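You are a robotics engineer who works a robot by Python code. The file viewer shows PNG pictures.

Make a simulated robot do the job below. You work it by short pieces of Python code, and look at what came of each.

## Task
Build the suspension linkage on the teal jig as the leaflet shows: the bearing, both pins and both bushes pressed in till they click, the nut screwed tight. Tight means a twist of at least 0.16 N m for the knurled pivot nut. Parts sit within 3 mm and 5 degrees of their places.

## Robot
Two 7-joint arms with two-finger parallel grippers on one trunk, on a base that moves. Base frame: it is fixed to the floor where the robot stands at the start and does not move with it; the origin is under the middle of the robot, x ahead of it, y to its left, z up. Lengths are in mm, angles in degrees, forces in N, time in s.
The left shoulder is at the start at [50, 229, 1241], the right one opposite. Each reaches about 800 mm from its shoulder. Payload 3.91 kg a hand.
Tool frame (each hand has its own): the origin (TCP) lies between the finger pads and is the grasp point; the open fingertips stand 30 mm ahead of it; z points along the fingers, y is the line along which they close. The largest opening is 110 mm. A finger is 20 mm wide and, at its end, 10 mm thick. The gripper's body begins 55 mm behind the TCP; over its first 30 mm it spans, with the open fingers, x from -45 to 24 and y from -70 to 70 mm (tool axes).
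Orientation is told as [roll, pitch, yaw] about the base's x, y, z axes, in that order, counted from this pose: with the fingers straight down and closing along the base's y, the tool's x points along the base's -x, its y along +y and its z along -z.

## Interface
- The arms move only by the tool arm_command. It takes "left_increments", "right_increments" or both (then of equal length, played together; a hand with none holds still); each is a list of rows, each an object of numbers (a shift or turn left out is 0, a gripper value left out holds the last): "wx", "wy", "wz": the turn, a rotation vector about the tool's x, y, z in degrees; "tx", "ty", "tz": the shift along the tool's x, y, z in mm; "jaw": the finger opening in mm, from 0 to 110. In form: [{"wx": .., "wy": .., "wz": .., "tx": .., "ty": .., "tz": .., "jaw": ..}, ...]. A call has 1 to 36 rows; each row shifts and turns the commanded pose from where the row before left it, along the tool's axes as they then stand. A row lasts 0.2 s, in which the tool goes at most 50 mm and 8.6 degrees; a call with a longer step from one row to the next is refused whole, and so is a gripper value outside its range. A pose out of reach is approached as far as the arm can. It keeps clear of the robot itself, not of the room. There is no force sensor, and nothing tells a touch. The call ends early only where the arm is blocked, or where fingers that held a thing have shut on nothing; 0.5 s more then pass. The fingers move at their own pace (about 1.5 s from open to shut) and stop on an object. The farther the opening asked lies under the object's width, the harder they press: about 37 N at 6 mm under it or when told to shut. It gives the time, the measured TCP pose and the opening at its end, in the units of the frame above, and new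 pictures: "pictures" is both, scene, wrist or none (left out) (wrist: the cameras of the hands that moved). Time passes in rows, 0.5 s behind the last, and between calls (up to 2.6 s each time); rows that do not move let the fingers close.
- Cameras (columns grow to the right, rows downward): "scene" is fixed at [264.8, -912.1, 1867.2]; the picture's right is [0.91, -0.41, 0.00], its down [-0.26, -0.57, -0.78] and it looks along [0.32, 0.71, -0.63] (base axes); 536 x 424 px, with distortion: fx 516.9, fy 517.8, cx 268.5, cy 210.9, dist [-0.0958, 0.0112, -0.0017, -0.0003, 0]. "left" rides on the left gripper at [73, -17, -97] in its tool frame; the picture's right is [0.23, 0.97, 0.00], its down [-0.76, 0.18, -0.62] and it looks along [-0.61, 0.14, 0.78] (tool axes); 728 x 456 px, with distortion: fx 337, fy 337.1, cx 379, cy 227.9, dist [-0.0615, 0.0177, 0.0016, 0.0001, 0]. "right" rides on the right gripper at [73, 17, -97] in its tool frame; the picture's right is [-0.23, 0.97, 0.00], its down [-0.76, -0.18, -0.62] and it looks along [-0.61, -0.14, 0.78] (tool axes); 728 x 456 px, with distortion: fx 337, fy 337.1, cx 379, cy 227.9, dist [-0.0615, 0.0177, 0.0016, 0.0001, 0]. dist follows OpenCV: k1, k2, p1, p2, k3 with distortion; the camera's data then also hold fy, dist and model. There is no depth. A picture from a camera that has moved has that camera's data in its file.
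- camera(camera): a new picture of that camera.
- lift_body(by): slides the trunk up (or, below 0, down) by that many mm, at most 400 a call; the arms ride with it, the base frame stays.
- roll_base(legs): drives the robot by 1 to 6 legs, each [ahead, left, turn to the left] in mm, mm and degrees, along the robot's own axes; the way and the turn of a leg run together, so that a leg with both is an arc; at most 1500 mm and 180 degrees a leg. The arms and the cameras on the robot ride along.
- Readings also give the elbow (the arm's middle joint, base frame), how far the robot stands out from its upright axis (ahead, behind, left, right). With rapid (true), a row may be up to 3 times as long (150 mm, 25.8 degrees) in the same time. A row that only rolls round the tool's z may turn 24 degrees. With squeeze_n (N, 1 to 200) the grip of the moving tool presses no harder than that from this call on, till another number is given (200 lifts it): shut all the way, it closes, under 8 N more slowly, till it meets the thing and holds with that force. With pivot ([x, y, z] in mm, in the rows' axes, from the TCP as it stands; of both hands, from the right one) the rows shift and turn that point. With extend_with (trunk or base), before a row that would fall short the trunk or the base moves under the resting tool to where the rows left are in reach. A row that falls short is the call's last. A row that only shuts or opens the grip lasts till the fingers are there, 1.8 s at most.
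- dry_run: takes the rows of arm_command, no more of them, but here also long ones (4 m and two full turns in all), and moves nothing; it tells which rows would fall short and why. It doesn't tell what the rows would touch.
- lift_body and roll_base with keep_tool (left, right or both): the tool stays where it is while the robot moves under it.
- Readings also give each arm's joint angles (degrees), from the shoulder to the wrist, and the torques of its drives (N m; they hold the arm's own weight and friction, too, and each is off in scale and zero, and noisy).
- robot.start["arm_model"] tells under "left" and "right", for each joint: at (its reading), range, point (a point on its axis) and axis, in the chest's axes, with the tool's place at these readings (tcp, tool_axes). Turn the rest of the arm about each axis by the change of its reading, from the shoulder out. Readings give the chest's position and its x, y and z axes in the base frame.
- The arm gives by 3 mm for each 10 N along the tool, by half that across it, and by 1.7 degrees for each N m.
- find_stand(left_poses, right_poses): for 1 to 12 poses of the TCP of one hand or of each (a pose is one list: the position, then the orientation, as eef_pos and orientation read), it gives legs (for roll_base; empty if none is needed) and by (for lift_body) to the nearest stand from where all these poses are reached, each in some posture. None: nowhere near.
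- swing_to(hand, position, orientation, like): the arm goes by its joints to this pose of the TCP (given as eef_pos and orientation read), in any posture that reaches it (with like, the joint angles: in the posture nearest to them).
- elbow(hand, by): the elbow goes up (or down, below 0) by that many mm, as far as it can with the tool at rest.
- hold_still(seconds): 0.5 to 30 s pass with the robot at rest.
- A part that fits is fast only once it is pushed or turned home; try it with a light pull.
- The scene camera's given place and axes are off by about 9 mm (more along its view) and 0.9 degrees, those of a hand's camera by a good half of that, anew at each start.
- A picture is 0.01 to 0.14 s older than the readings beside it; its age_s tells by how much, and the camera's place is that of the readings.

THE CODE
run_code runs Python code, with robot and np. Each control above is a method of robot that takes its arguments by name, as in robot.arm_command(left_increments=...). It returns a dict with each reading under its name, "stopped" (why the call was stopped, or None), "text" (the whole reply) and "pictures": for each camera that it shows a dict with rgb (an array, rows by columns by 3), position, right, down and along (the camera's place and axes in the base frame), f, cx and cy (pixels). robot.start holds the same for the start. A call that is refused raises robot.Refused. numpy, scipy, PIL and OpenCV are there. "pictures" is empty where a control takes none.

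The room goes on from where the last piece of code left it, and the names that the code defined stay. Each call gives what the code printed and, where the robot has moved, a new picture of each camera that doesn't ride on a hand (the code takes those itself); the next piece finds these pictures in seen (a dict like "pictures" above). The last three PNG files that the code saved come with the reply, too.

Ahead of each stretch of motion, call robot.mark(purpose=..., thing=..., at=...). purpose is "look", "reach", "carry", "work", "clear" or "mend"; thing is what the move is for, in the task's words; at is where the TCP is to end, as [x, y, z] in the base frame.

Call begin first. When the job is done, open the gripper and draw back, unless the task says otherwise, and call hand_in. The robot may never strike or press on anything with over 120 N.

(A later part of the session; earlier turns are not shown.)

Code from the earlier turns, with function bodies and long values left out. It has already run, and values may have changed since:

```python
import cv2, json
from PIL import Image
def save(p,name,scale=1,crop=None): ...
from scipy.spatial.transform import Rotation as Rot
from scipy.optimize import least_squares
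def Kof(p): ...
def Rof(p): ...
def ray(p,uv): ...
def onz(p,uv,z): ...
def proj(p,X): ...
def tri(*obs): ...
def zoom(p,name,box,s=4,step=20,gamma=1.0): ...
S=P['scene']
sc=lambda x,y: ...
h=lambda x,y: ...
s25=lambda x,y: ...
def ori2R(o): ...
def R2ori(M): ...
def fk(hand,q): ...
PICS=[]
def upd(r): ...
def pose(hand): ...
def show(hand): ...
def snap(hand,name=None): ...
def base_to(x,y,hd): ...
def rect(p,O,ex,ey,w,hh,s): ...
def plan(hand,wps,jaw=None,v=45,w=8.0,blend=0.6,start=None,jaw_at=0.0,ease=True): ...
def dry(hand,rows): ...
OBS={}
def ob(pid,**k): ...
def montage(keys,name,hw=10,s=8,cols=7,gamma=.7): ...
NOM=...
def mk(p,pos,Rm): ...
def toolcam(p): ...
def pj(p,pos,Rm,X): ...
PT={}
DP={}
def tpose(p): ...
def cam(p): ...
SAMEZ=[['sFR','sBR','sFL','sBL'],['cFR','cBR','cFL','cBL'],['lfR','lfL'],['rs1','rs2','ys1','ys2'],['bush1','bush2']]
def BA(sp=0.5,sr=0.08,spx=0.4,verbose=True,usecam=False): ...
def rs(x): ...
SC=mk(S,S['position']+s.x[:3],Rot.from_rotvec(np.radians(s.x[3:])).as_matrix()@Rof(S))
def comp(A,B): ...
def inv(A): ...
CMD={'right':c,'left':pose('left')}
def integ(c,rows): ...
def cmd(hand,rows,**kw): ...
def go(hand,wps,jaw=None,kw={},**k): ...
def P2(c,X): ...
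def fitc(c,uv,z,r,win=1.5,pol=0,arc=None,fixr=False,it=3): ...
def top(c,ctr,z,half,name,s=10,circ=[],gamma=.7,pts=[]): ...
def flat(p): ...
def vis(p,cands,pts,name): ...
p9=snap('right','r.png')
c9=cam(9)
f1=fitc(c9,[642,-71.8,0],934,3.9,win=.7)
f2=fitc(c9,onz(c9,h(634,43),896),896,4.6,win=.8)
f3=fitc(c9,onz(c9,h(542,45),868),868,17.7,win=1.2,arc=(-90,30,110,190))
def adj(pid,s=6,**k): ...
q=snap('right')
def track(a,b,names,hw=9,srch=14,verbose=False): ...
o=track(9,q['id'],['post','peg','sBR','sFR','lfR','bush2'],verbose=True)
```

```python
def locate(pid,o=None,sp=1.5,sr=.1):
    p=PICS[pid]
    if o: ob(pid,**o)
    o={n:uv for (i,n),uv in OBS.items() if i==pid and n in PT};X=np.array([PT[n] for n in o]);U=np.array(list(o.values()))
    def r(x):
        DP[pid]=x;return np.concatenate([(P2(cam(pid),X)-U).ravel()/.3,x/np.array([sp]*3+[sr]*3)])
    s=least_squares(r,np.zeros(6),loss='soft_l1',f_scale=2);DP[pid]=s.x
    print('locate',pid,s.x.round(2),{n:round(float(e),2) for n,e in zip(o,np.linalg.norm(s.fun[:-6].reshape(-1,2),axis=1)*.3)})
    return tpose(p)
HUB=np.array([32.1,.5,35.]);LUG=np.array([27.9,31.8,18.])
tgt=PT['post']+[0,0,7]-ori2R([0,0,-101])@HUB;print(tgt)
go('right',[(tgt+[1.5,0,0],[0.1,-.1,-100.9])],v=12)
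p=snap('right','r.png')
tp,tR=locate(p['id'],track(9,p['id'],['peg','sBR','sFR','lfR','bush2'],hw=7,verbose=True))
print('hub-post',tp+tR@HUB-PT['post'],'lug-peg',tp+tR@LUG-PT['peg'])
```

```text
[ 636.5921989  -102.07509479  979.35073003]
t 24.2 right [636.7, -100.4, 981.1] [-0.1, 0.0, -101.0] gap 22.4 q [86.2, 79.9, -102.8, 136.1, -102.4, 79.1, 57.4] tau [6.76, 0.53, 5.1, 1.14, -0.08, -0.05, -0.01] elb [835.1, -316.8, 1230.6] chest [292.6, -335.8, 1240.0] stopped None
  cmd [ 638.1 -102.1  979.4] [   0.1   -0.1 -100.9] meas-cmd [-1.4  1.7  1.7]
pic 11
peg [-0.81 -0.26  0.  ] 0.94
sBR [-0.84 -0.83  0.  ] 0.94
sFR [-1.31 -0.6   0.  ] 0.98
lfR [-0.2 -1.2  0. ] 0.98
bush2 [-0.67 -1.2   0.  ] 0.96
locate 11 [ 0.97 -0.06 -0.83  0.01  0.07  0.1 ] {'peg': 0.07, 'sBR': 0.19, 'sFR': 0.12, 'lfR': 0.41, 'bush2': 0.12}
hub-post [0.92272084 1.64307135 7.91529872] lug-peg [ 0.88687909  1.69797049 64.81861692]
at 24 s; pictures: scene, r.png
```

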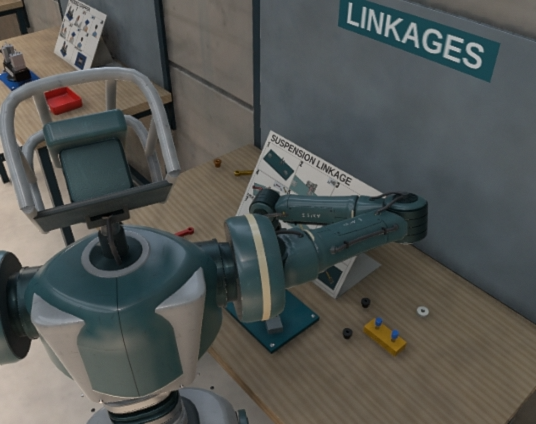

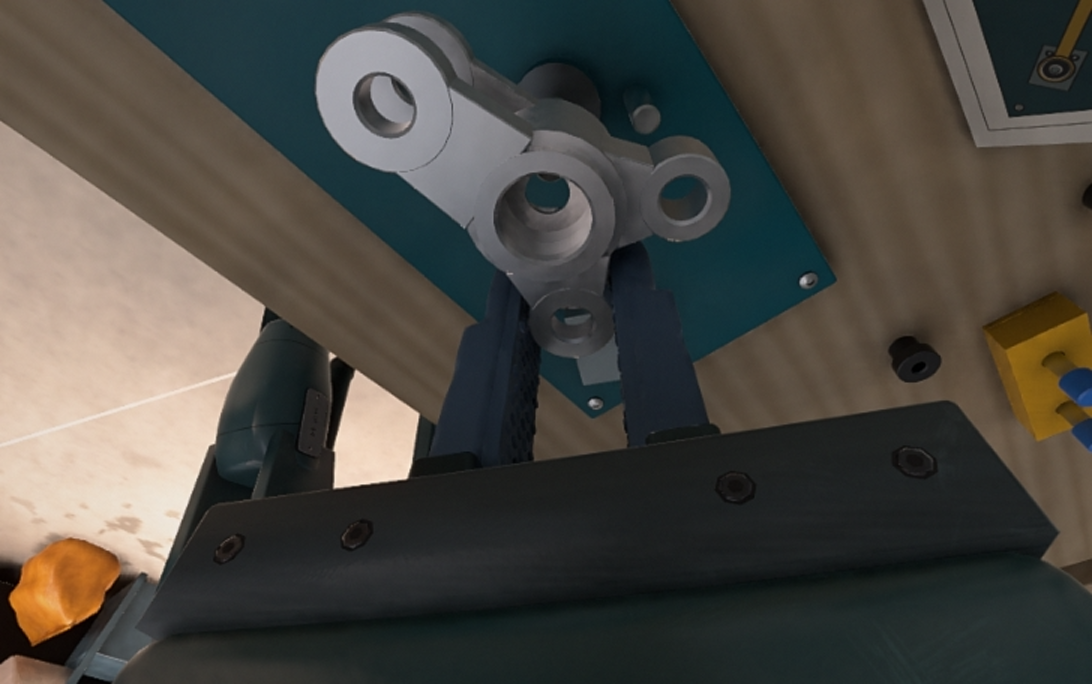

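```python
def rel(hand,ds,jaw=None,v=6,dyaw=0,kw={},**k):
    p0,Q0=CMD[hand];Q=Rot.from_euler('z',dyaw,degrees=True).as_matrix()@Q0
    return go(hand,[(p0+np.array(d,float),Q) for d in ds],jaw=jaw,v=v,blend=.3,kw=kw,**k)
rel('right',[(-.9,-1.6,-4),(-.9,-1.6,-18)],v=6)
p=snap('right','r.png')
tp,tR=locate(p['id'],track(9,p['id'],['peg','sBR','sFR','lfR','bush2'],hw=7))
print('hub-post',tp+tR@HUB-PT['post'],'lug-peg',tp+tR@LUG-PT['peg'])
```

```text
t 25.5 right [635.4, -102.8, 961.2] [0.0, 0.0, -101.0] gap 22.4 q [83.5, 79.2, -104.3, 135.4, -105.8, 76.6, 58.2] tau [6.19, 1.81, 4.91, 1.04, -0.15, -0.06, -0.08] elb [838.4, -316.9, 1225.0] chest [292.6, -335.6, 1239.9] stopped None
  cmd [ 637.2 -103.7  961.4] [   0.1   -0.1 -100.9] meas-cmd [-1.8  0.9 -0.2]
pic 12
locate 12 [ 0.96  0.4   0.29 -0.    0.09  0.13] {'sBR': 0.31, 'sFR': 0.24, 'lfR': 0.43, 'bush2': 0.18}
hub-post [ -0.36275117  -0.30849078 -10.86905037] lug-peg [-0.41528847 -0.22908768 46.07837038]
at 26 s; pictures: scene, r.png
```

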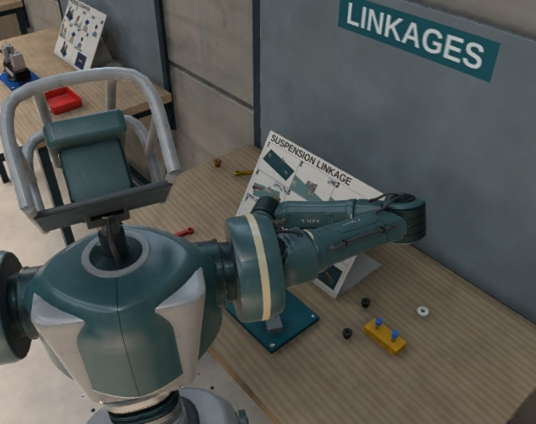

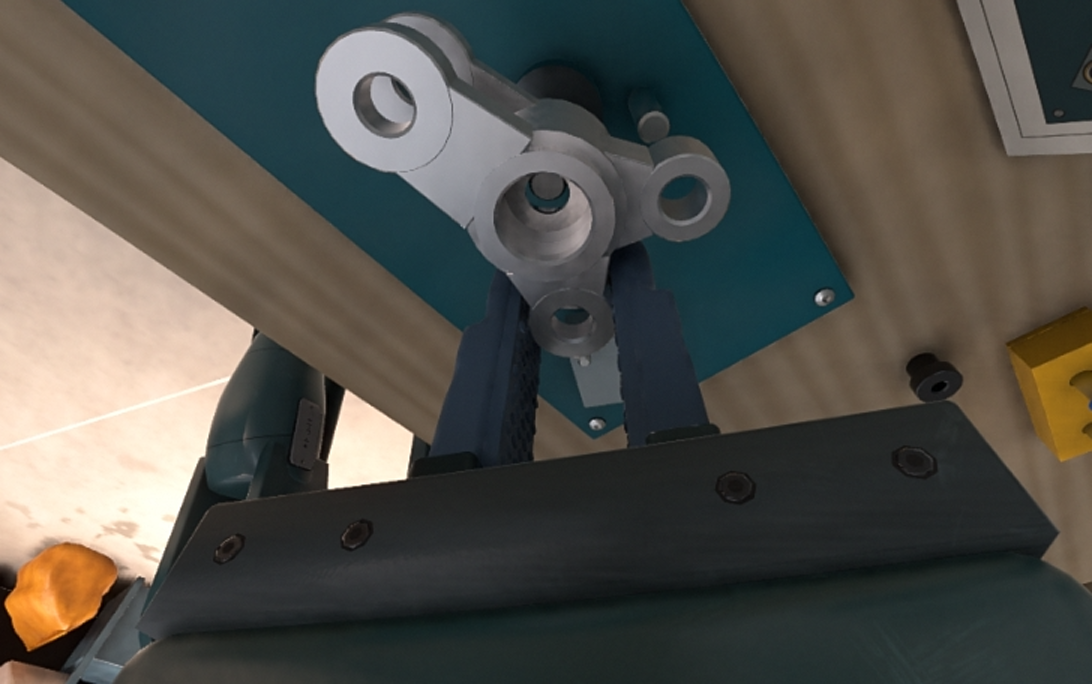

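```python
rel('right',[(.3,.2,-12),(.4,.3,-42)],v=9)
p=snap('right','r.png')
tp,tR=locate(p['id'],track(12,p['id'],['peg','sBR','sFR','lfR','bush2'],hw=7))
print('hub-post',tp+tR@HUB-PT['post'],'lug-peg',tp+tR@LUG-PT['peg'])
zoom(p,'z.png',(300,70,510,210),5)
```

```text
t 27.0 right [635.7, -100.7, 920.0] [0.0, 0.0, -101.1] gap 22.4 q [77.8, 76.4, -107.0, 131.9, -112.2, 71.1, 59.7] tau [6.5, 2.22, 4.49, 2.22, 0.02, -0.01, 0.0] elb [834.7, -299.4, 1215.5] chest [292.6, -335.6, 1240.0] stopped None
  cmd [ 637.6 -103.4  919.4] [   0.1   -0.1 -100.9] meas-cmd [-1.9  2.7  0.6]
pic 13
locate 13 [ 0.59 -0.53  0.79 -0.01 -0.01  0.  ] {'sBR': 0.02}
hub-post [ -0.24569568   0.83335807 -51.56777643] lug-peg [-0.36837604  0.79640928  5.43420959]
at 27 s; pictures: scene, r.png, z.png
```

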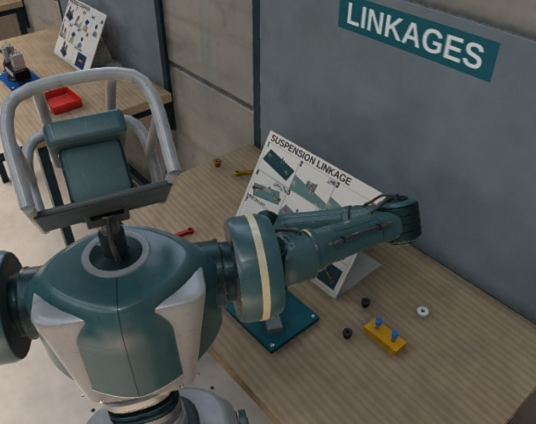

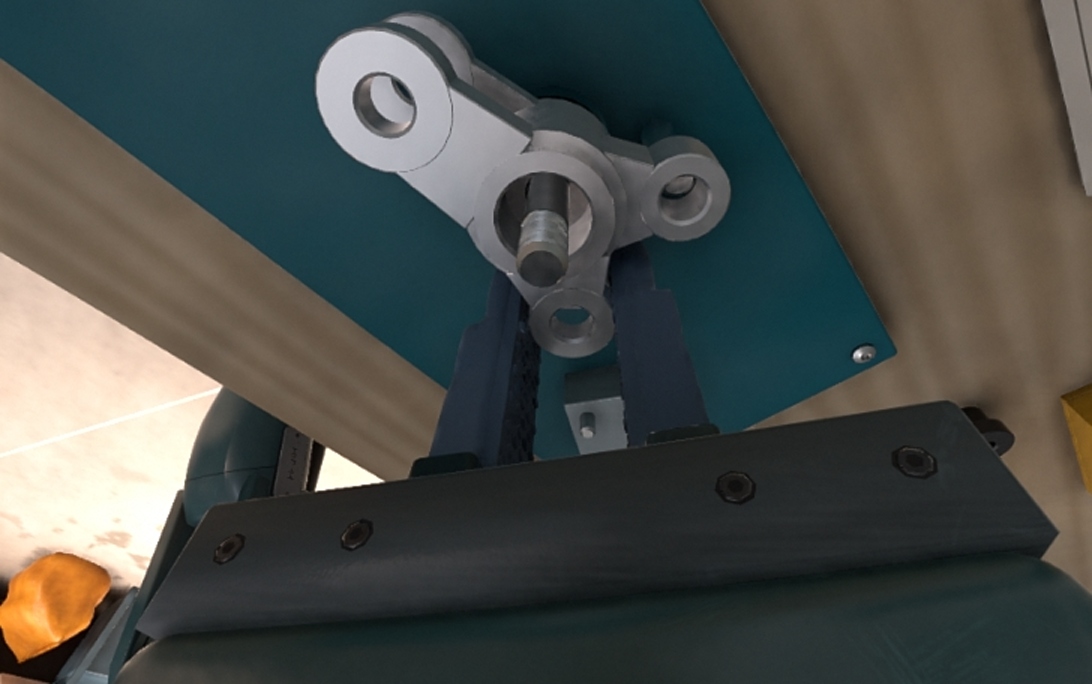

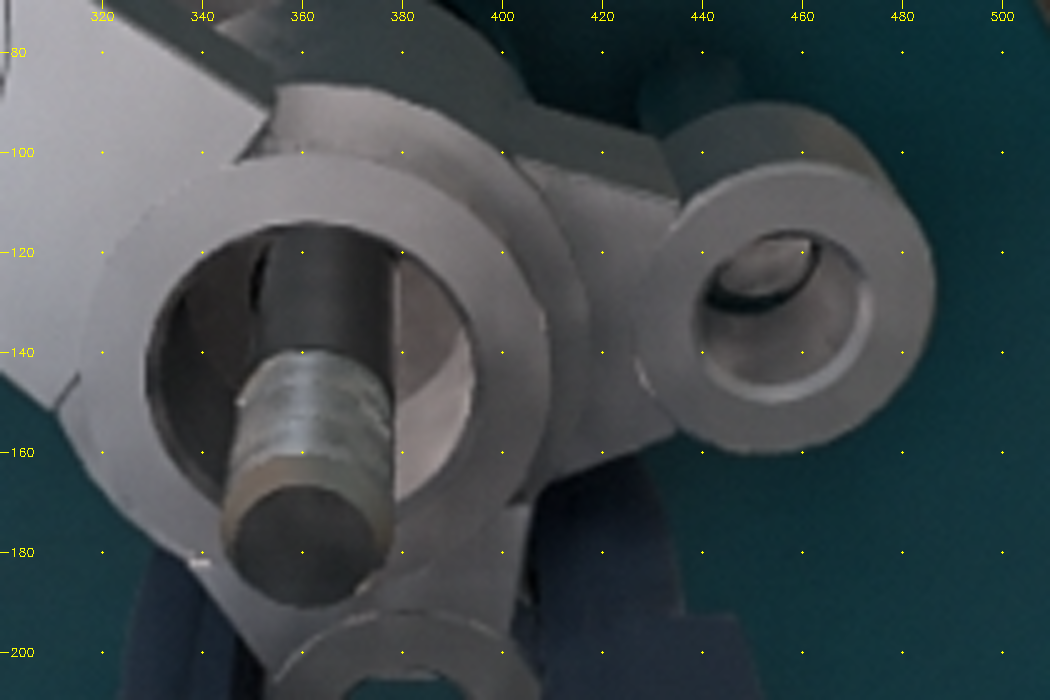

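```python
f=fitc(cam(13),(360.5,178.7),PT['post'][2],4.1,win=.6);print(f);ob(13,post=f['uv'])
rel('right',[(.2,-.7,-4),(.2,-1,-14.5)],v=5)
p=snap('right','r.png')
f=fitc(cam(p),PT['post'],PT['post'][2],4.1,win=.9);print(f);ob(p['id'],post=f['uv'])
tp,tR=locate(p['id'],track(13,p['id'],['sBR','lfR'],hw=7))
print('hub-post',tp+tR@HUB-PT['post'],'lug-peg',tp+tR@LUG-PT['peg'])
zoom(p,'z.png',(300,70,510,230),5)
for pid in (13,p['id']):
    for n,uv,z,r in [('L',h(385,104),-3,13),('G',h(685,199),-8,10)]:
        f=fitc(flat(pid),uv,z,r,win=.8);print(pid,n,f['C'].round(2),round(f['r'],2),f['n'])
```

```text
{'C': array([643.00804817, -70.58745971, 937.35073003]), 'r': np.float64(4.002445808212953), 'uv': array([360.44904353, 179.2072224 ]), 'n': 80, 'N': 90}
t 28.0 right [635.8, -102.4, 909.5] [0.1, 0.2, -100.9] gap 22.4 q [76.2, 75.9, -107.5, 130.8, -114.1, 69.4, 59.8] tau [3.02, 0.93, 2.06, 0.74, -0.02, -0.53, 0.04] elb [833.4, -300.6, 1211.4] chest [291.7, -336.3, 1240.1] stopped None
  cmd [ 637.8 -104.4  904.9] [   0.1   -0.1 -100.9] meas-cmd [-2.   2.   4.6]
pic 14
{'C': array([642.31747506, -70.73126219, 937.35073003]), 'r': np.float64(3.987008726325747), 'uv': array([356.2524903 , 198.09930426]), 'n': 65, 'N': 90}
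locate 14 [ 0.89  0.06 -0.01 -0.   -0.    0.  ] {'post': 0.01, 'sBR': 0.01}
hub-post [  0.12338539  -0.14349028 -62.74810796] lug-peg [-0.00258177 -0.12997556 -5.71035071]
13 L [-62.42 -23.38  -3.  ] 12.95 86
13 G [-28.1   31.58  -8.  ] 10.28 85
14 L [-62.3  -23.65  -3.  ] 12.97 84
14 G [-28.13  31.54  -8.  ] 10.3 85
at 28 s; pictures: scene, r.png, z.png
```

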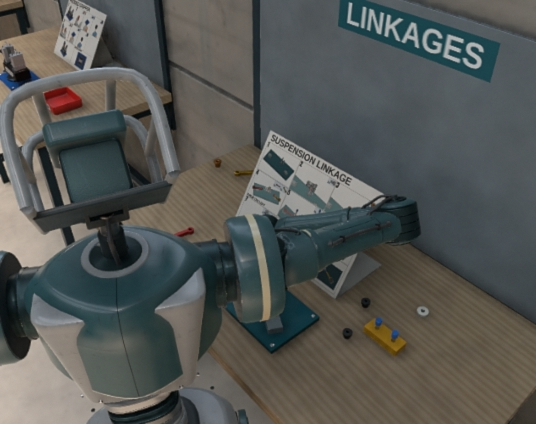

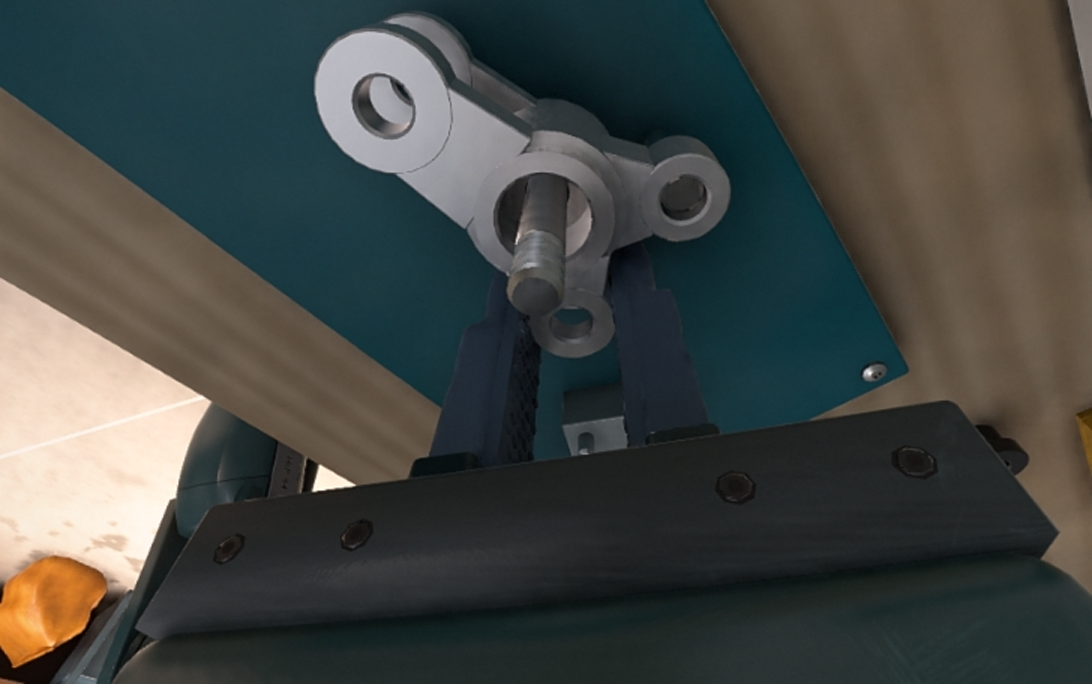

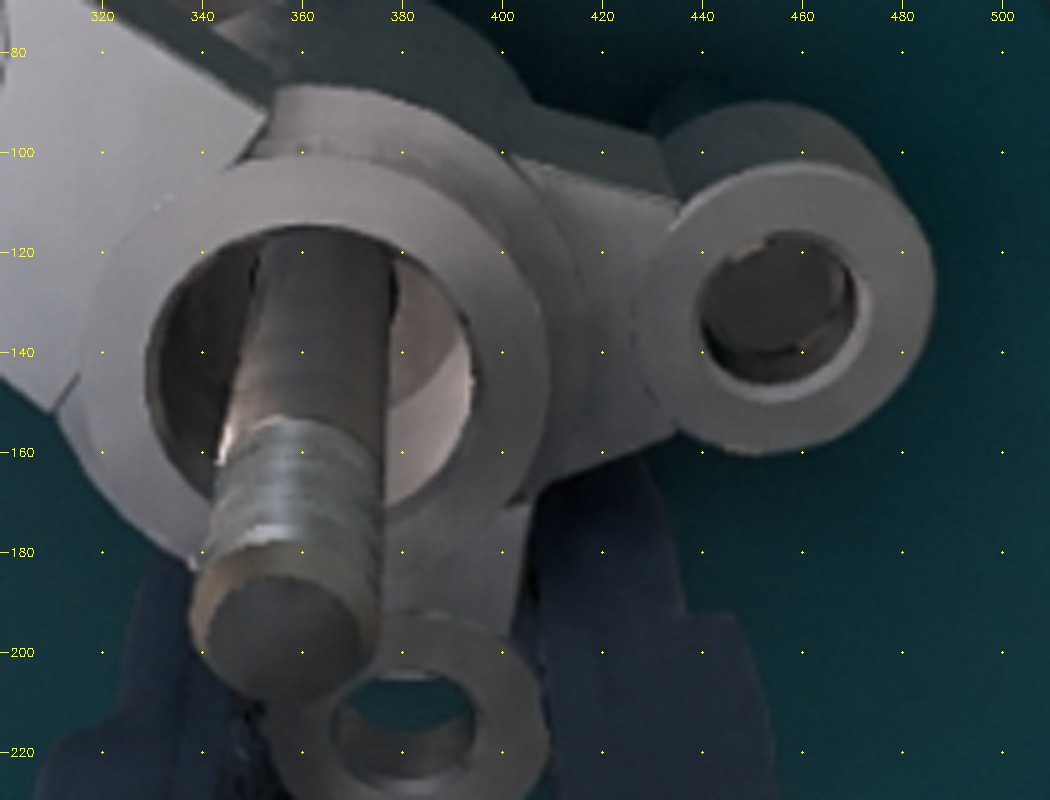

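```python
robot.mark(purpose='clear',thing='rocker of the suspension linkage',at=[637,-104,1040])
p0,Q0=CMD['right']
rows=[dict(jaw=38)]+plan('right',[(p0+[0,0,70],None,25),(p0+[0,0,135],None)],start=CMD['right'])
cmd('right',rows)
p15=snap('right','r.png')
print(proj(cam(1),[265,-912,0]))
for n,uv,z in [('bearing',sc(262,153),872),('yend',sc(323,187),860)]: print(n,onz(SC,uv,z))
```

```text
t 30.3 right [636.8, -101.2, 1041.0] [0.0, -0.2, -100.7] gap 38.1 q [89.7, 82.0, -92.3, 138.2, -91.8, 88.3, 56.2] tau [5.95, -0.12, 4.75, -0.38, -0.06, 0.04, -0.07] elb [838.0, -328.2, 1237.5] chest [292.1, -336.4, 1239.3] stopped None
  cmd [ 637.8 -104.4 1039.9] [   0.1   -0.1 -100.9] meas-cmd [-1.   3.2  1.1]
pic 15
[[166.5604363   21.52794935]]
bearing [746.93516658 549.12934252 872.        ]
yend [791.98244827 470.8553098  860.        ]
at 30 s; pictures: scene, r.png
```

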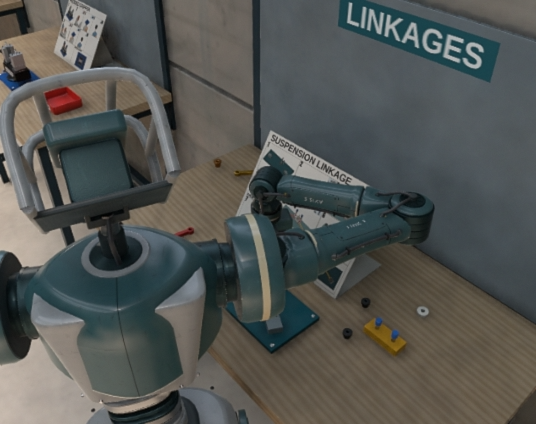

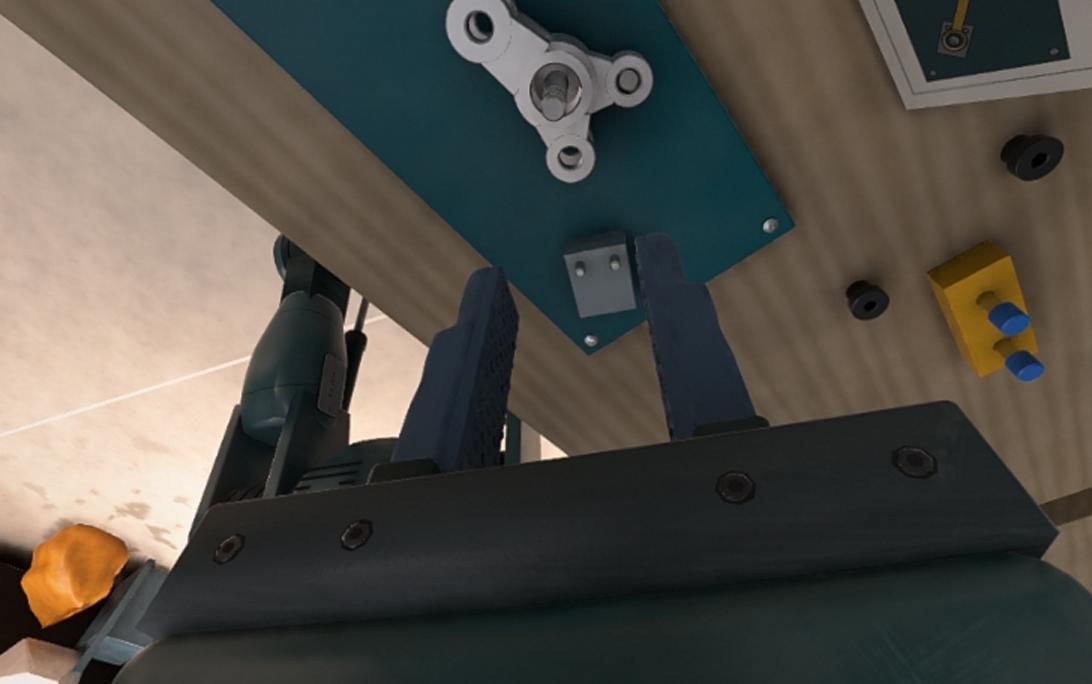

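```python
ob(15,**track(8,15,['sBR','lfR','bush2','bush1','pin1','pin2'],hw=7));ob(15,**track(9,15,['sFR'],hw=7))
c=cam(15);F=[]
for n,uv,z,r in [('jL',h(480,27),906.5,6.1),('jS',h(570,158),906.5,10.9),('jG',h(629,81),901.5,10.2),('post',h(552,110),937.4,4),('ys1',h(580,271),893.6,2.8),('ys2',h(615,265),893.6,2.8)]:
    f=fitc(c,uv,z,r,win=.8);F.append(f);OBS[15,n]=f['uv'];PT.setdefault(n,f['C']);print(n,f['C'].round(1),round(f['r'],2),f['n'])
top(c,(635,-120),900,(60,100),'z.png',s=6,circ=F)
robot.mark(purpose='reach',thing='bearing',at=[747,549,890])
r=upd(robot.roll_base(legs=base_to(168,50,-50)));print(r['text'])
CMD={k:pose(k) for k in CMD}
p16=snap('left','l.png');p17=snap('right','r.png')
```

```text
jL [623.5 -35.9 906.5] 5.93 52
jS [635.9 -99.7 906.5] 11.29 79
jG [671.9 -80.5 901.5] 10.45 73
post [641.5 -70.4 937.4] 4.35 67
ys1 [ 613.5 -164.7  893.6] 2.44 32
ys2 [ 633.1 -168.1  893.6] 2.59 51
t: 35.9
left_eef_pos: [724.1, 143.8, 1164.1]
left_orientation: [0.0, 0.0, -47.5]
left_finger_gap: 109.9
left_joint angles: [33.9, 110.6, -25.9, 111.1, 109.3, -92.6, 11.2]
left_joint torques: [4.18, 11.11, 6.4, -2.1, -0.01, 0.06, 0.07]
left_elbow: [554.2, 388.9, 1333.7]
right_eef_pos: [145.8, -374.5, 1038.7]
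right_orientation: [-0.1, -0.2, 132.8]
right_finger_gap: 38.1
right_joint angles: [89.6, 81.9, -92.3, 138.2, -91.8, 88.2, 56.2]
right_joint torques: [6.11, -0.13, 4.94, -0.17, -0.04, 0.09, -0.03]
right_elbow: [-155.6, -404.3, 1238.6]
trunk travel left (down, up): [-460.0, 43.0]
robot x, y, heading: [159.4, 45.1, -47.7]
stands out: [397.0, 295.0, 585.0, 594.0]
chest position: [163.6, 43.5, 1240.2]
chest axes: [[0.676, -0.7369, 0.0], [0.7369, 0.676, -0.0001], [0.0001, 0.0001, 1.0]]
cut short: leg 1
pic 16
pic 17
at 36 s; pictures: scene, z.png, l.png, r.png
```

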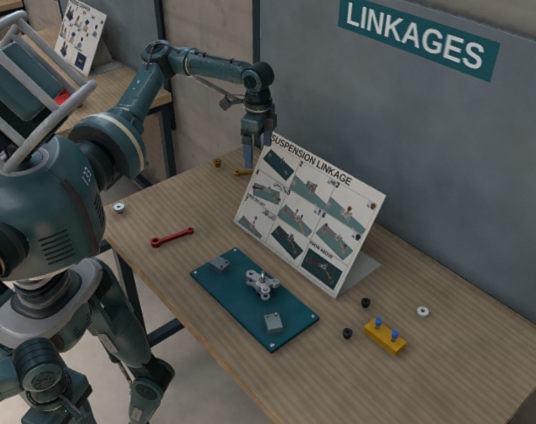

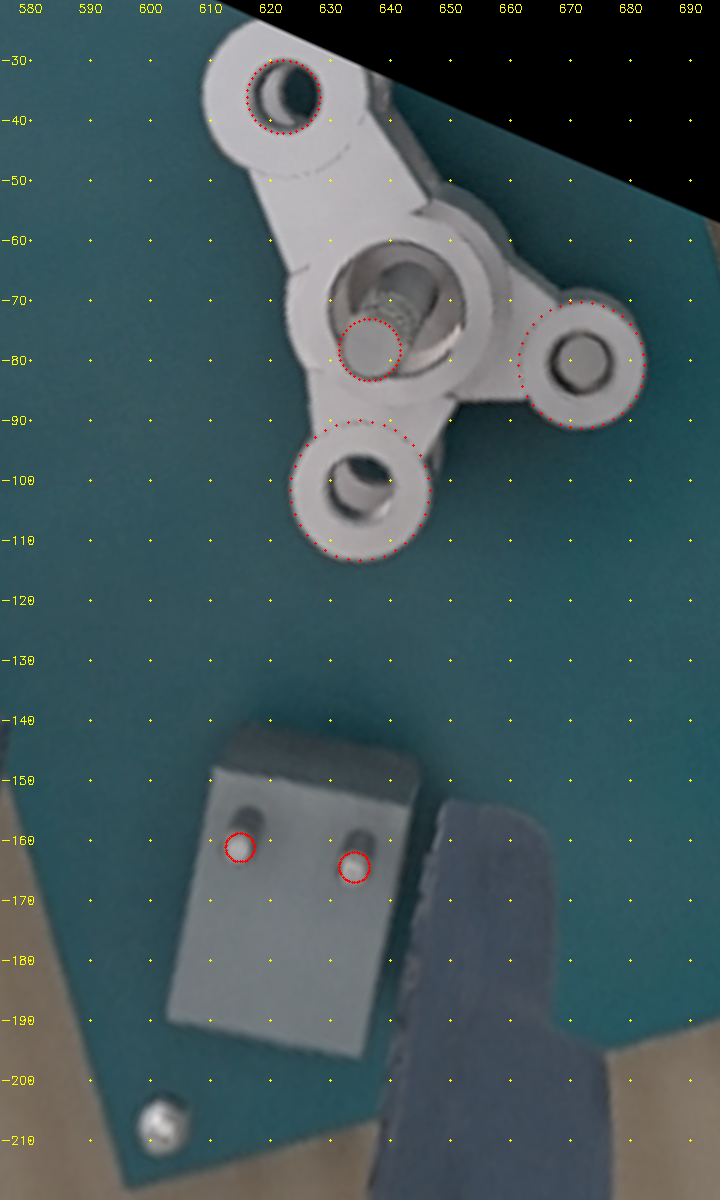

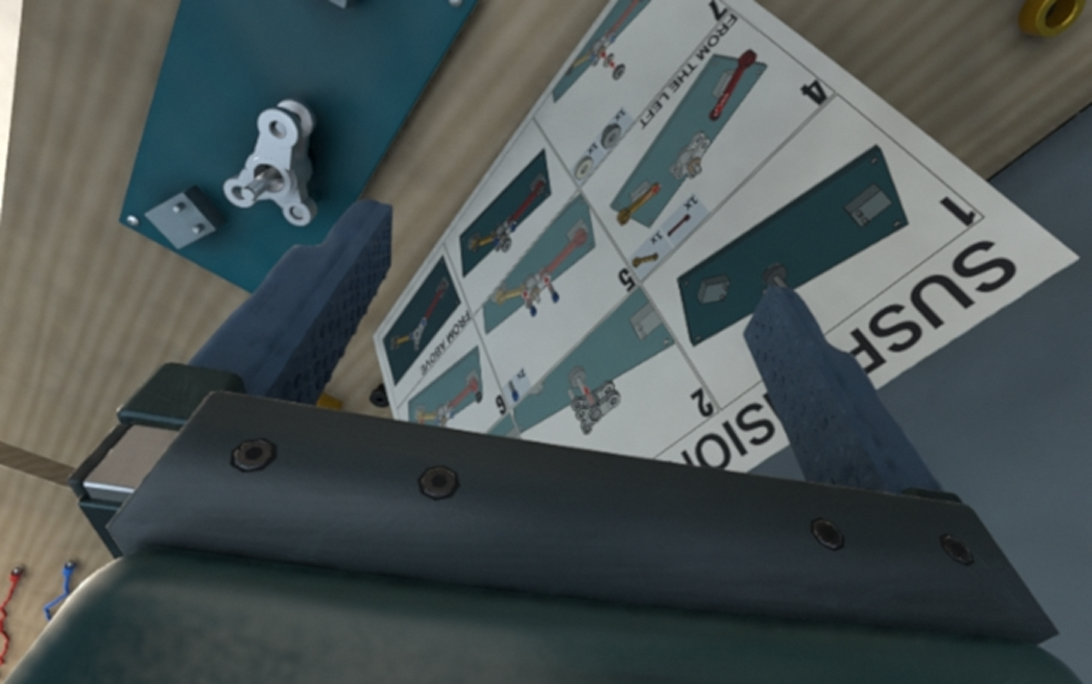

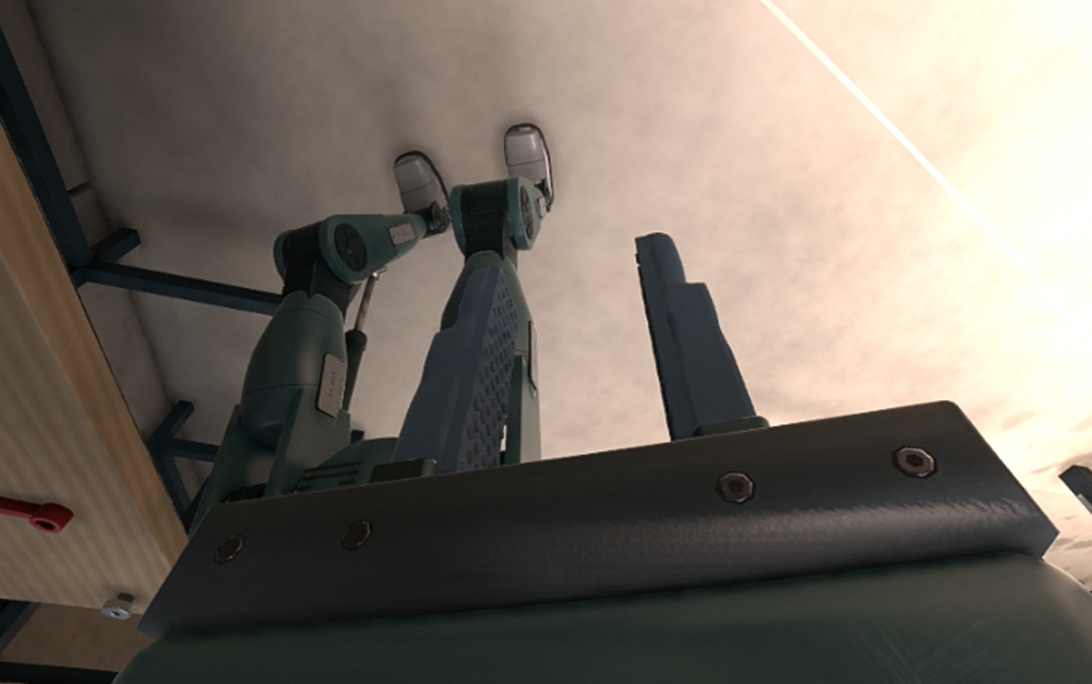

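```python
BL=PT['lfL'];ex=(PT['lfR']-BL);ex/=np.linalg.norm(ex);up=np.array([-ex[1],ex[0],0])*.5+np.array([0,0,.866])
im=rect(cam(16),BL+up*280,ex,-up,290,280,4.5);Image.fromarray((255*(im/255.)**.7).astype(np.uint8)).save('r.png')
c=cam(16);F=[]
for n,uv,z,r in [('jL',h(276,129),906.5,13),('jS',h(240,192),906.5,10.9),('jG',h(299,213),901.5,10.2),('post',h(249,192),937.4,4.2)]:
    f=fitc(c,uv,z,r,win=1.2);F.append(f);OBS[16,n]=f['uv'];print(n,f['C'].round(1),round(f['r'],2),f['n'])
ob(16,sFR=h(132,219),cFR=h(120,221),lfR=h(372,337),ys1=h(177,209),ys2=h(196,231))
montage([k for k in OBS if k[0]==16],'m.png',hw=16,s=6,cols=5)
zoom(p16,'z.png',(640,0,728,50),8,step=10)
print(onz(c,h(1057,8),862))
```

```text
jL [623.6 -36.1 906.5] 13.62 69
jS [635.3 -99.4 906.5] 11.41 64
jG [671.3 -80.5 901.5] 10.67 56
post [640.8 -69.2 937.4] 4.72 45
[867.89213466 446.79671921 862.        ]
at 36 s; pictures: r.png, m.png, z.png
```

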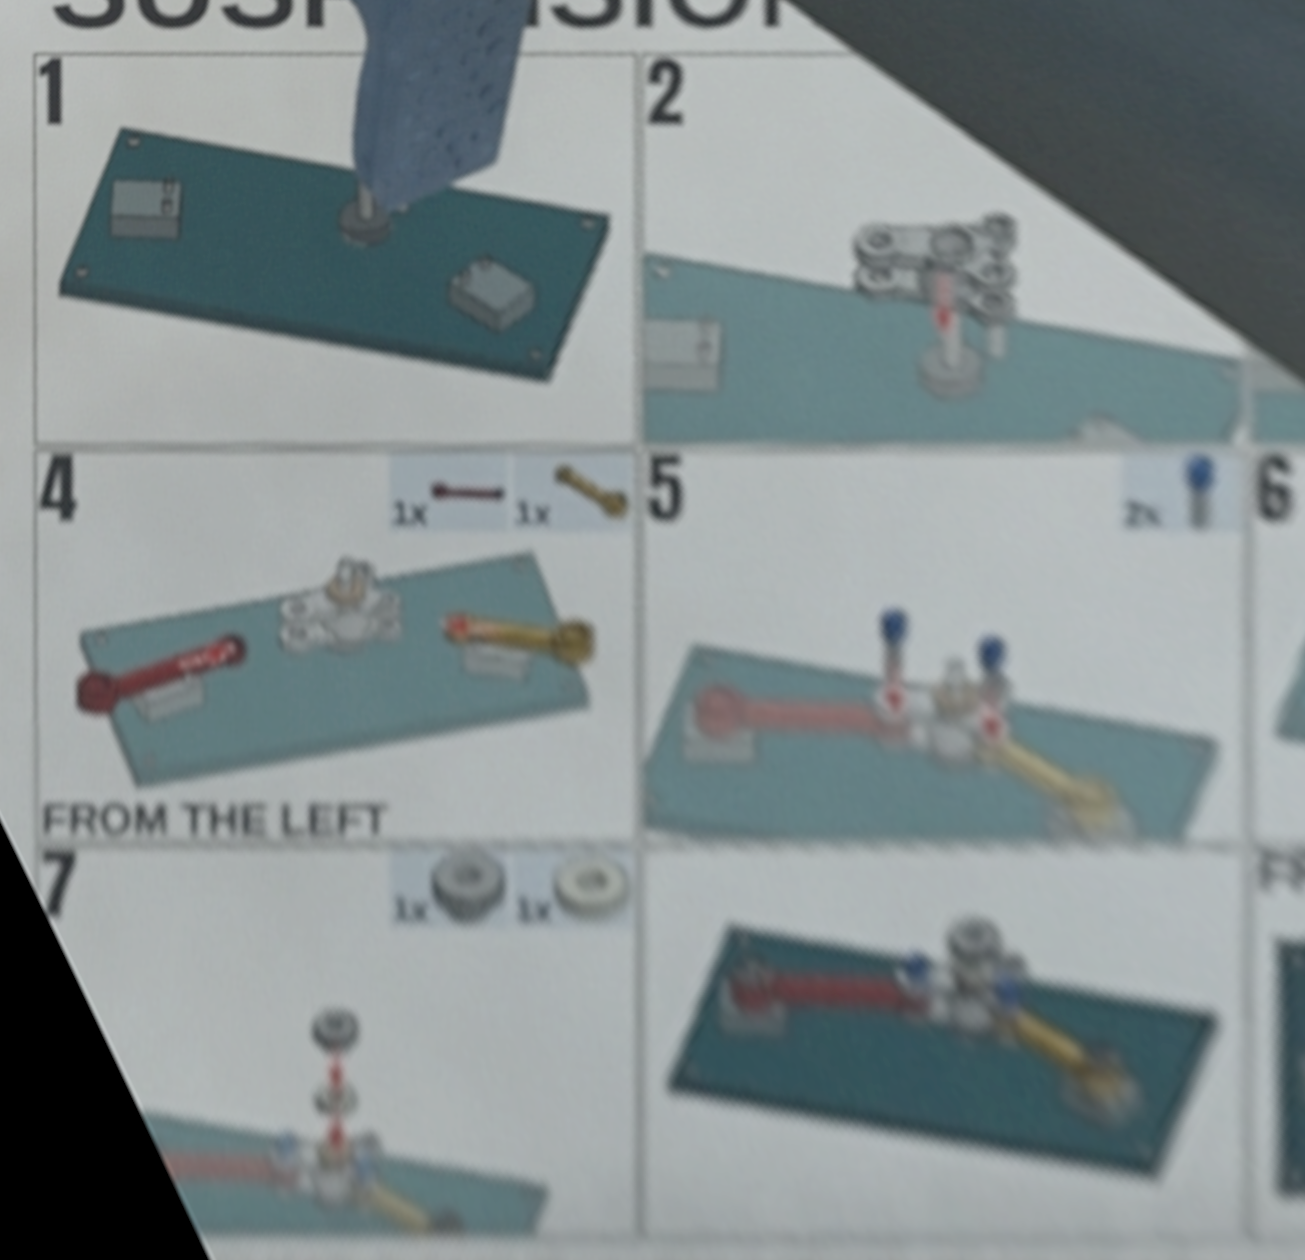

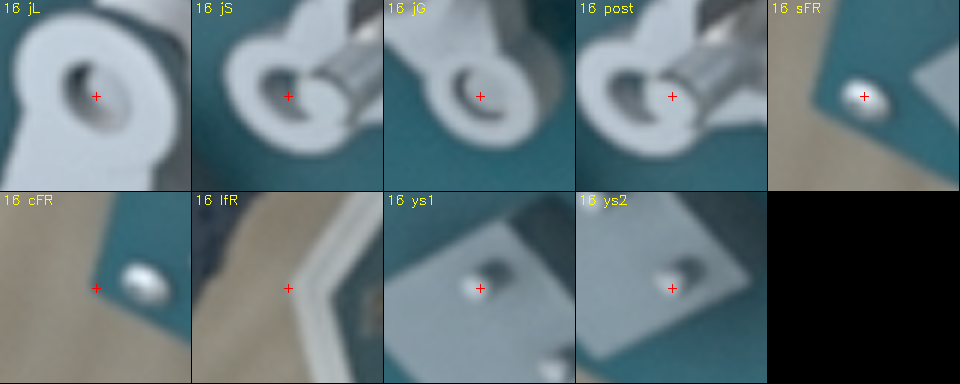

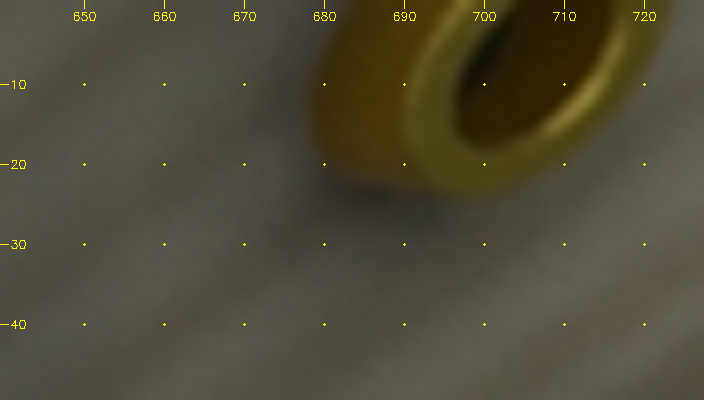

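```python
adj(16,sFR=(2,4),cFR=(-7,0),lfR=(2,-2),ys1=(-5,-2),ys2=(-3,-5))
SAMEZ.append(['jL','jS'])
robot.mark(purpose='reach',thing='bearing',at=[747,549,892])
dry('left',plan('left',[([738,470,1030],-50),([747,549,925],-50),([747,549,885],-50)]))
go('left',[([738,470,1030],-50)],jaw=60)
p18=snap('left','l.png')
```

```text
13 rows: every row is in reach
t 38.2 left [740.7, 472.9, 1031.6] [0.1, -0.2, -49.8] gap 60.7 q [59.6, 126.5, -90.8, 81.4, 112.9, -68.3, -52.2] tau [-3.78, 9.37, 6.47, -2.25, -0.14, 0.05, 0.13] elb [460.0, 443.8, 1325.4] chest [163.5, 43.5, 1240.2] stopped None
  cmd [ 738.  470. 1030.] [  0.   0. -50.] meas-cmd [2.7 2.9 1.6]
pic 18
at 38 s; pictures: scene, l.png
```

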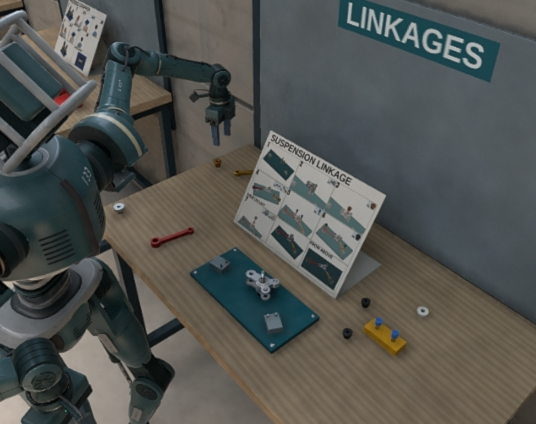

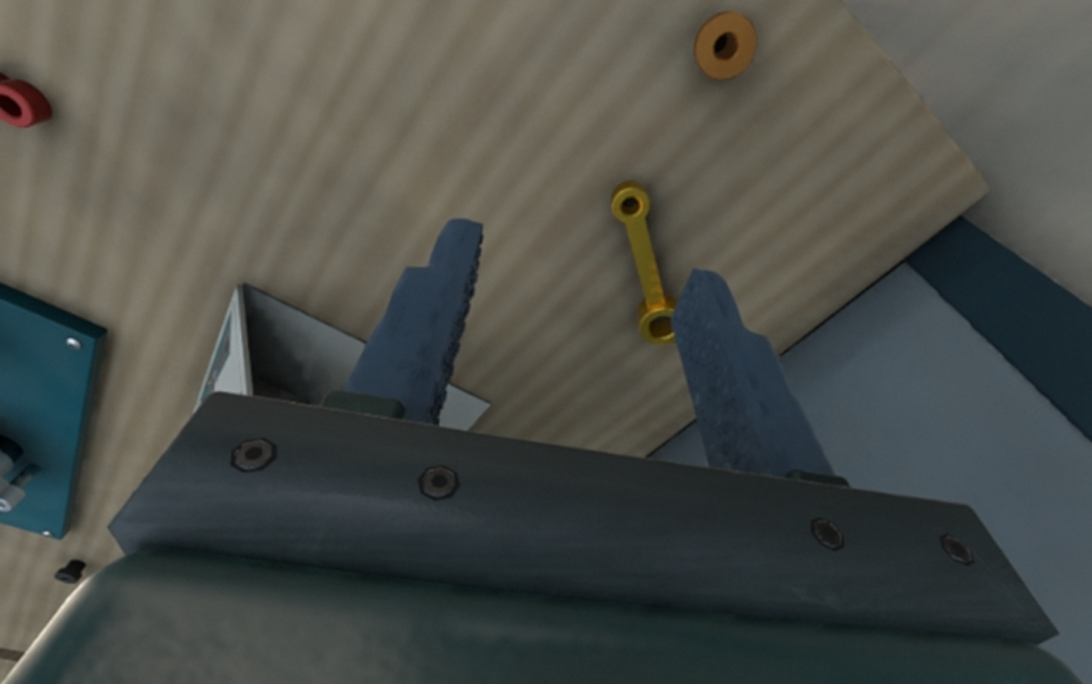

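```python
c=cam(18)
for n,uv,z,r in [('brg',h(726,45),875,15),('ySm',h(630,205),864,9),('yBg',h(661,325),867,8)]:
    f=fitc(c,uv,z,r,win=2);OBS[18,n]=f['uv'];PT[n]=f['C'];print(n,f['C'].round(1),round(f['r'],2),f['n'])
print(tri((c,OBS[18,'brg']),(SC,sc(262,152))))
ob(18,sBL=h(73,343),sBR=h(46,534))
b=PT['brg']
go('left',[([b[0]-1,b[1]-1,928],-50)],jaw=48,v=35)
p19=snap('left','l.png')
```

```text
brg [745.9 551.7 875. ] 13.61 56
ySm [789.5 474.1 864. ] 10.54 72
yBg [870.9 446.1 867. ] 8.36 56
(array([747.5, 552.2, 871.2]), [0.5, 0.5])
t 39.8 left [748.5, 549.8, 927.9] [0.0, -0.1, -49.9] gap 48.1 q [76.6, 114.0, -119.4, 55.1, 121.6, -60.7, -71.4] tau [-3.11, 4.82, 4.43, -3.24, 0.05, -0.11, 0.05] elb [502.9, 437.5, 1258.8] chest [163.5, 43.5, 1240.2] stopped None
  cmd [744.9 550.7 928. ] [  0.   0. -50.] meas-cmd [ 3.6 -0.9 -0.1]
pic 19
at 40 s; pictures: scene, l.png
```

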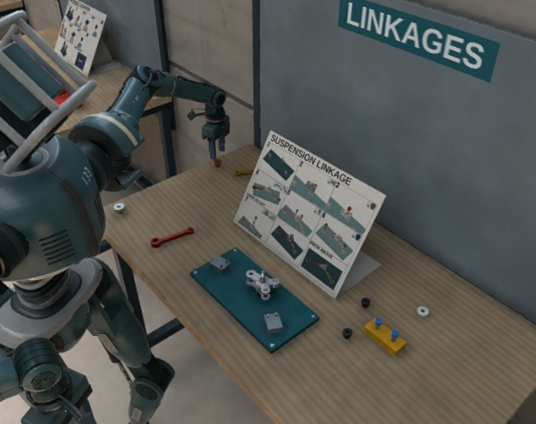

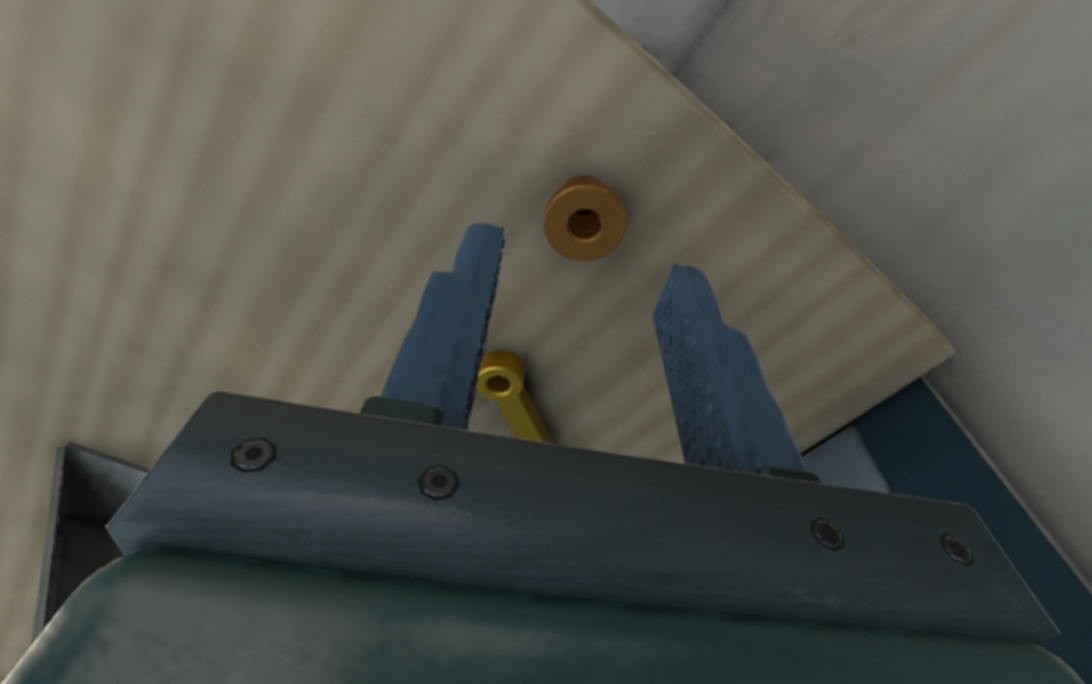

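```python
ims=[]
for pid,ini in [(18,dict(brg=h(726,45),ySm=h(630,205))),(19,dict(brg=h(585,224),ySm=h(498,382)))]:
    c=cam(pid);F=[]
    for n,z,r in [('brg',872,14.8),('brg',872,6),('ySm',864,5.2)]:
        f=fitc(c,ini[n],z,r,win=1.);F.append(f);print(pid,n,f['C'].round(1),round(f['r'],2),f['n'])
        if r!=6: OBS[pid,n]=f['uv']
    ims.append(top(c,(747,552),872,25,None,circ=F))
Image.fromarray(np.hstack(ims)).save('z.png')
ob(18,tBL=h(990,189));ob(19,tBL=h(956,352))
montage([k for k in OBS if k[0]>=18],'m.png',hw=16,s=6,cols=5)
zoom(S,'z2.png',(205,150,255,182),18,step=10,gamma=.8)
BA(sp=1.0,sr=.08)
```

```text
18 brg [746.3 551.7 872. ] 14.03 39
18 brg [746.8 551.9 872. ] 5.23 67
18 ySm [789.8 473.9 864. ] 4.93 77
19 brg [746.4 552.7 872. ] 13.73 74
19 brg [746.1 552.8 872. ] 5.24 75
19 ySm [788.3 475.9 864. ] 4.85 78
cost 47.6 ext [ 4.84  0.62 -3.49  0.41  0.08 -0.08  1.21 -4.75 -2.37 -0.01  0.06  0.05] sd [0.5  0.2  0.82 0.05 0.08 0.07 0.47 0.27 0.83 0.07 0.09 0.07] g [  9.55   0.83  30.08  23.13 -63.8   25.33  46.15]
right finger res 0.4
left finger res 0.66
0 rms 0.08 D [ 0.21 -0.51  0.69 -0.05 -0.03 -0.01] []
1 rms 0.32 D [-0.24  0.06  0.69 -0.   -0.03  0.05] [('cFR', [0.4, 1.2])]
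2 rms 0.17 D [-1.61 -0.02 -0.26 -0.02  0.02  0.  ] []
4 rms 0.19 D [-1.26  0.63  0.63  0.   -0.01 -0.12] []
5 rms 0.31 D [-0.33  0.07 -0.37 -0.01  0.01  0.02] []
6 rms 0.17 D [ 0.6  -0.08 -0.01 -0.01 -0.01 -0.02] []
8 rms 0.11 D [ 0.32  0.93  0.66 -0.02 -0.03  0.01] []
9 rms 0.13 D [ 0.18  0.3  -0.81  0.04 -0.03 -0.02] []
11 rms 0.1 D [ 0.35  0.09 -0.66  0.01  0.01  0.05] []
12 rms 0.15 D [ 0.45  0.49  0.25 -0.    0.02  0.05] []
13 rms 0.02 D [ 0.01 -0.57  0.58 -0.   -0.01  0.  ] []
14 rms 0.03 D [ 0.19  0.22 -0.01  0.   -0.    0.01] []
15 rms 0.18 D [ 0.59 -0.68 -1.82 -0.01  0.08 -0.12] []
16 rms 0.29 D [ 1.55 -0.48 -0.04  0.   -0.01  0.05] []
18 rms 0.18 D [-0.49 -0.64 -0.04  0.03  0.03 -0.11] []
19 rms 0.12 D [-0.74  0.21  0.11  0.   -0.01  0.02] []
brg [746.6 552.2 869.1] [1.1 0.8 2.8]
bush1 [ 867.8 -211.9  868.8] [0.6 0.6 1. ]
bush2 [ 773.9 -277.   868.7] [0.5 0.7 1. ]
cBL [643.8 121.3 862.8] [0.6 0.7 1.1]
cBR [ 737.5 -203.1  862.8] [0.5 0.6 1.1]
cFL [492.   77.  862.8] [0.6 0.7 1.1]
cFR [ 585.5 -247.   862.7] [0.5 0.6 1.1]
jG [672.5 -80.4 902.1] [0.4 0.7 1.7]
jL [624.7 -36.  907.3] [0.5 0.5 1.4]
jS [636.7 -99.3 907.3] [0.5 0.6 1.4]
lfL [682.1 238.5 855.5] [0.7 1.  1.2]
lfR [ 806.7 -161.7  855.5] [0.6 0.6 1.2]
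peg [672.9 -80.4 897.7] [0.4 0.4 1.2]
pin1 [ 844.9 -299.2  899.9] [0.6 1.  1.3]
pin2 [ 858.7 -347.4  899.9] [0.6 0.9 1.3]
post [642.7 -70.3 937.9] [0.4 0.4 0.9]
postbase [642.7 -70.3 873.9] [0.4 0.4 1.4]
redS [549.8 248.9 861.7] [1.  1.9 2.3]
rkG [1084.8 -245.2  875.7] [0.8 0.8 1.6]
rkH [1062.2 -223.3  881.1] [0.8 0.7 1.4]
rkL [1060.5 -184.6  881.1] [0.8 0.7 1.4]
rkS [1044.3 -247.3  881. ] [0.8 0.7 1.4]
rs1 [571.7  42.3 890.2] [0.7 0.7 1.1]
rs2 [589.7  52.5 890.2] [0.5 0.6 1.1]
sBL [636.6 107.8 864.5] [0.5 0.6 1. ]
sBR [ 723.7 -195.9  864.6] [0.4 0.5 1. ]
sFL [505.8  70.  864.6] [0.6 0.6 1. ]
sFR [ 592.8 -233.6  864.6] [0.4 0.6 1. ]
tBL [914.7 652.1 846.3] [3.2 1.6 3.3]
washer [ 989.6 -293.9  858.8] [0.7 0.8 1.4]
yBg [870.4 445.6 866.8] [116.2  41.5 157.4]
ySm [790.5 472.9 859.8] [1.4 1.1 2.7]
ys1 [ 613.2 -166.4  890.2] [0.4 0.6 1.1]
ys2 [ 633.  -170.1  890.2] [0.4 0.6 1.1]
at 40 s; pictures: z.png, m.png, z2.png
```

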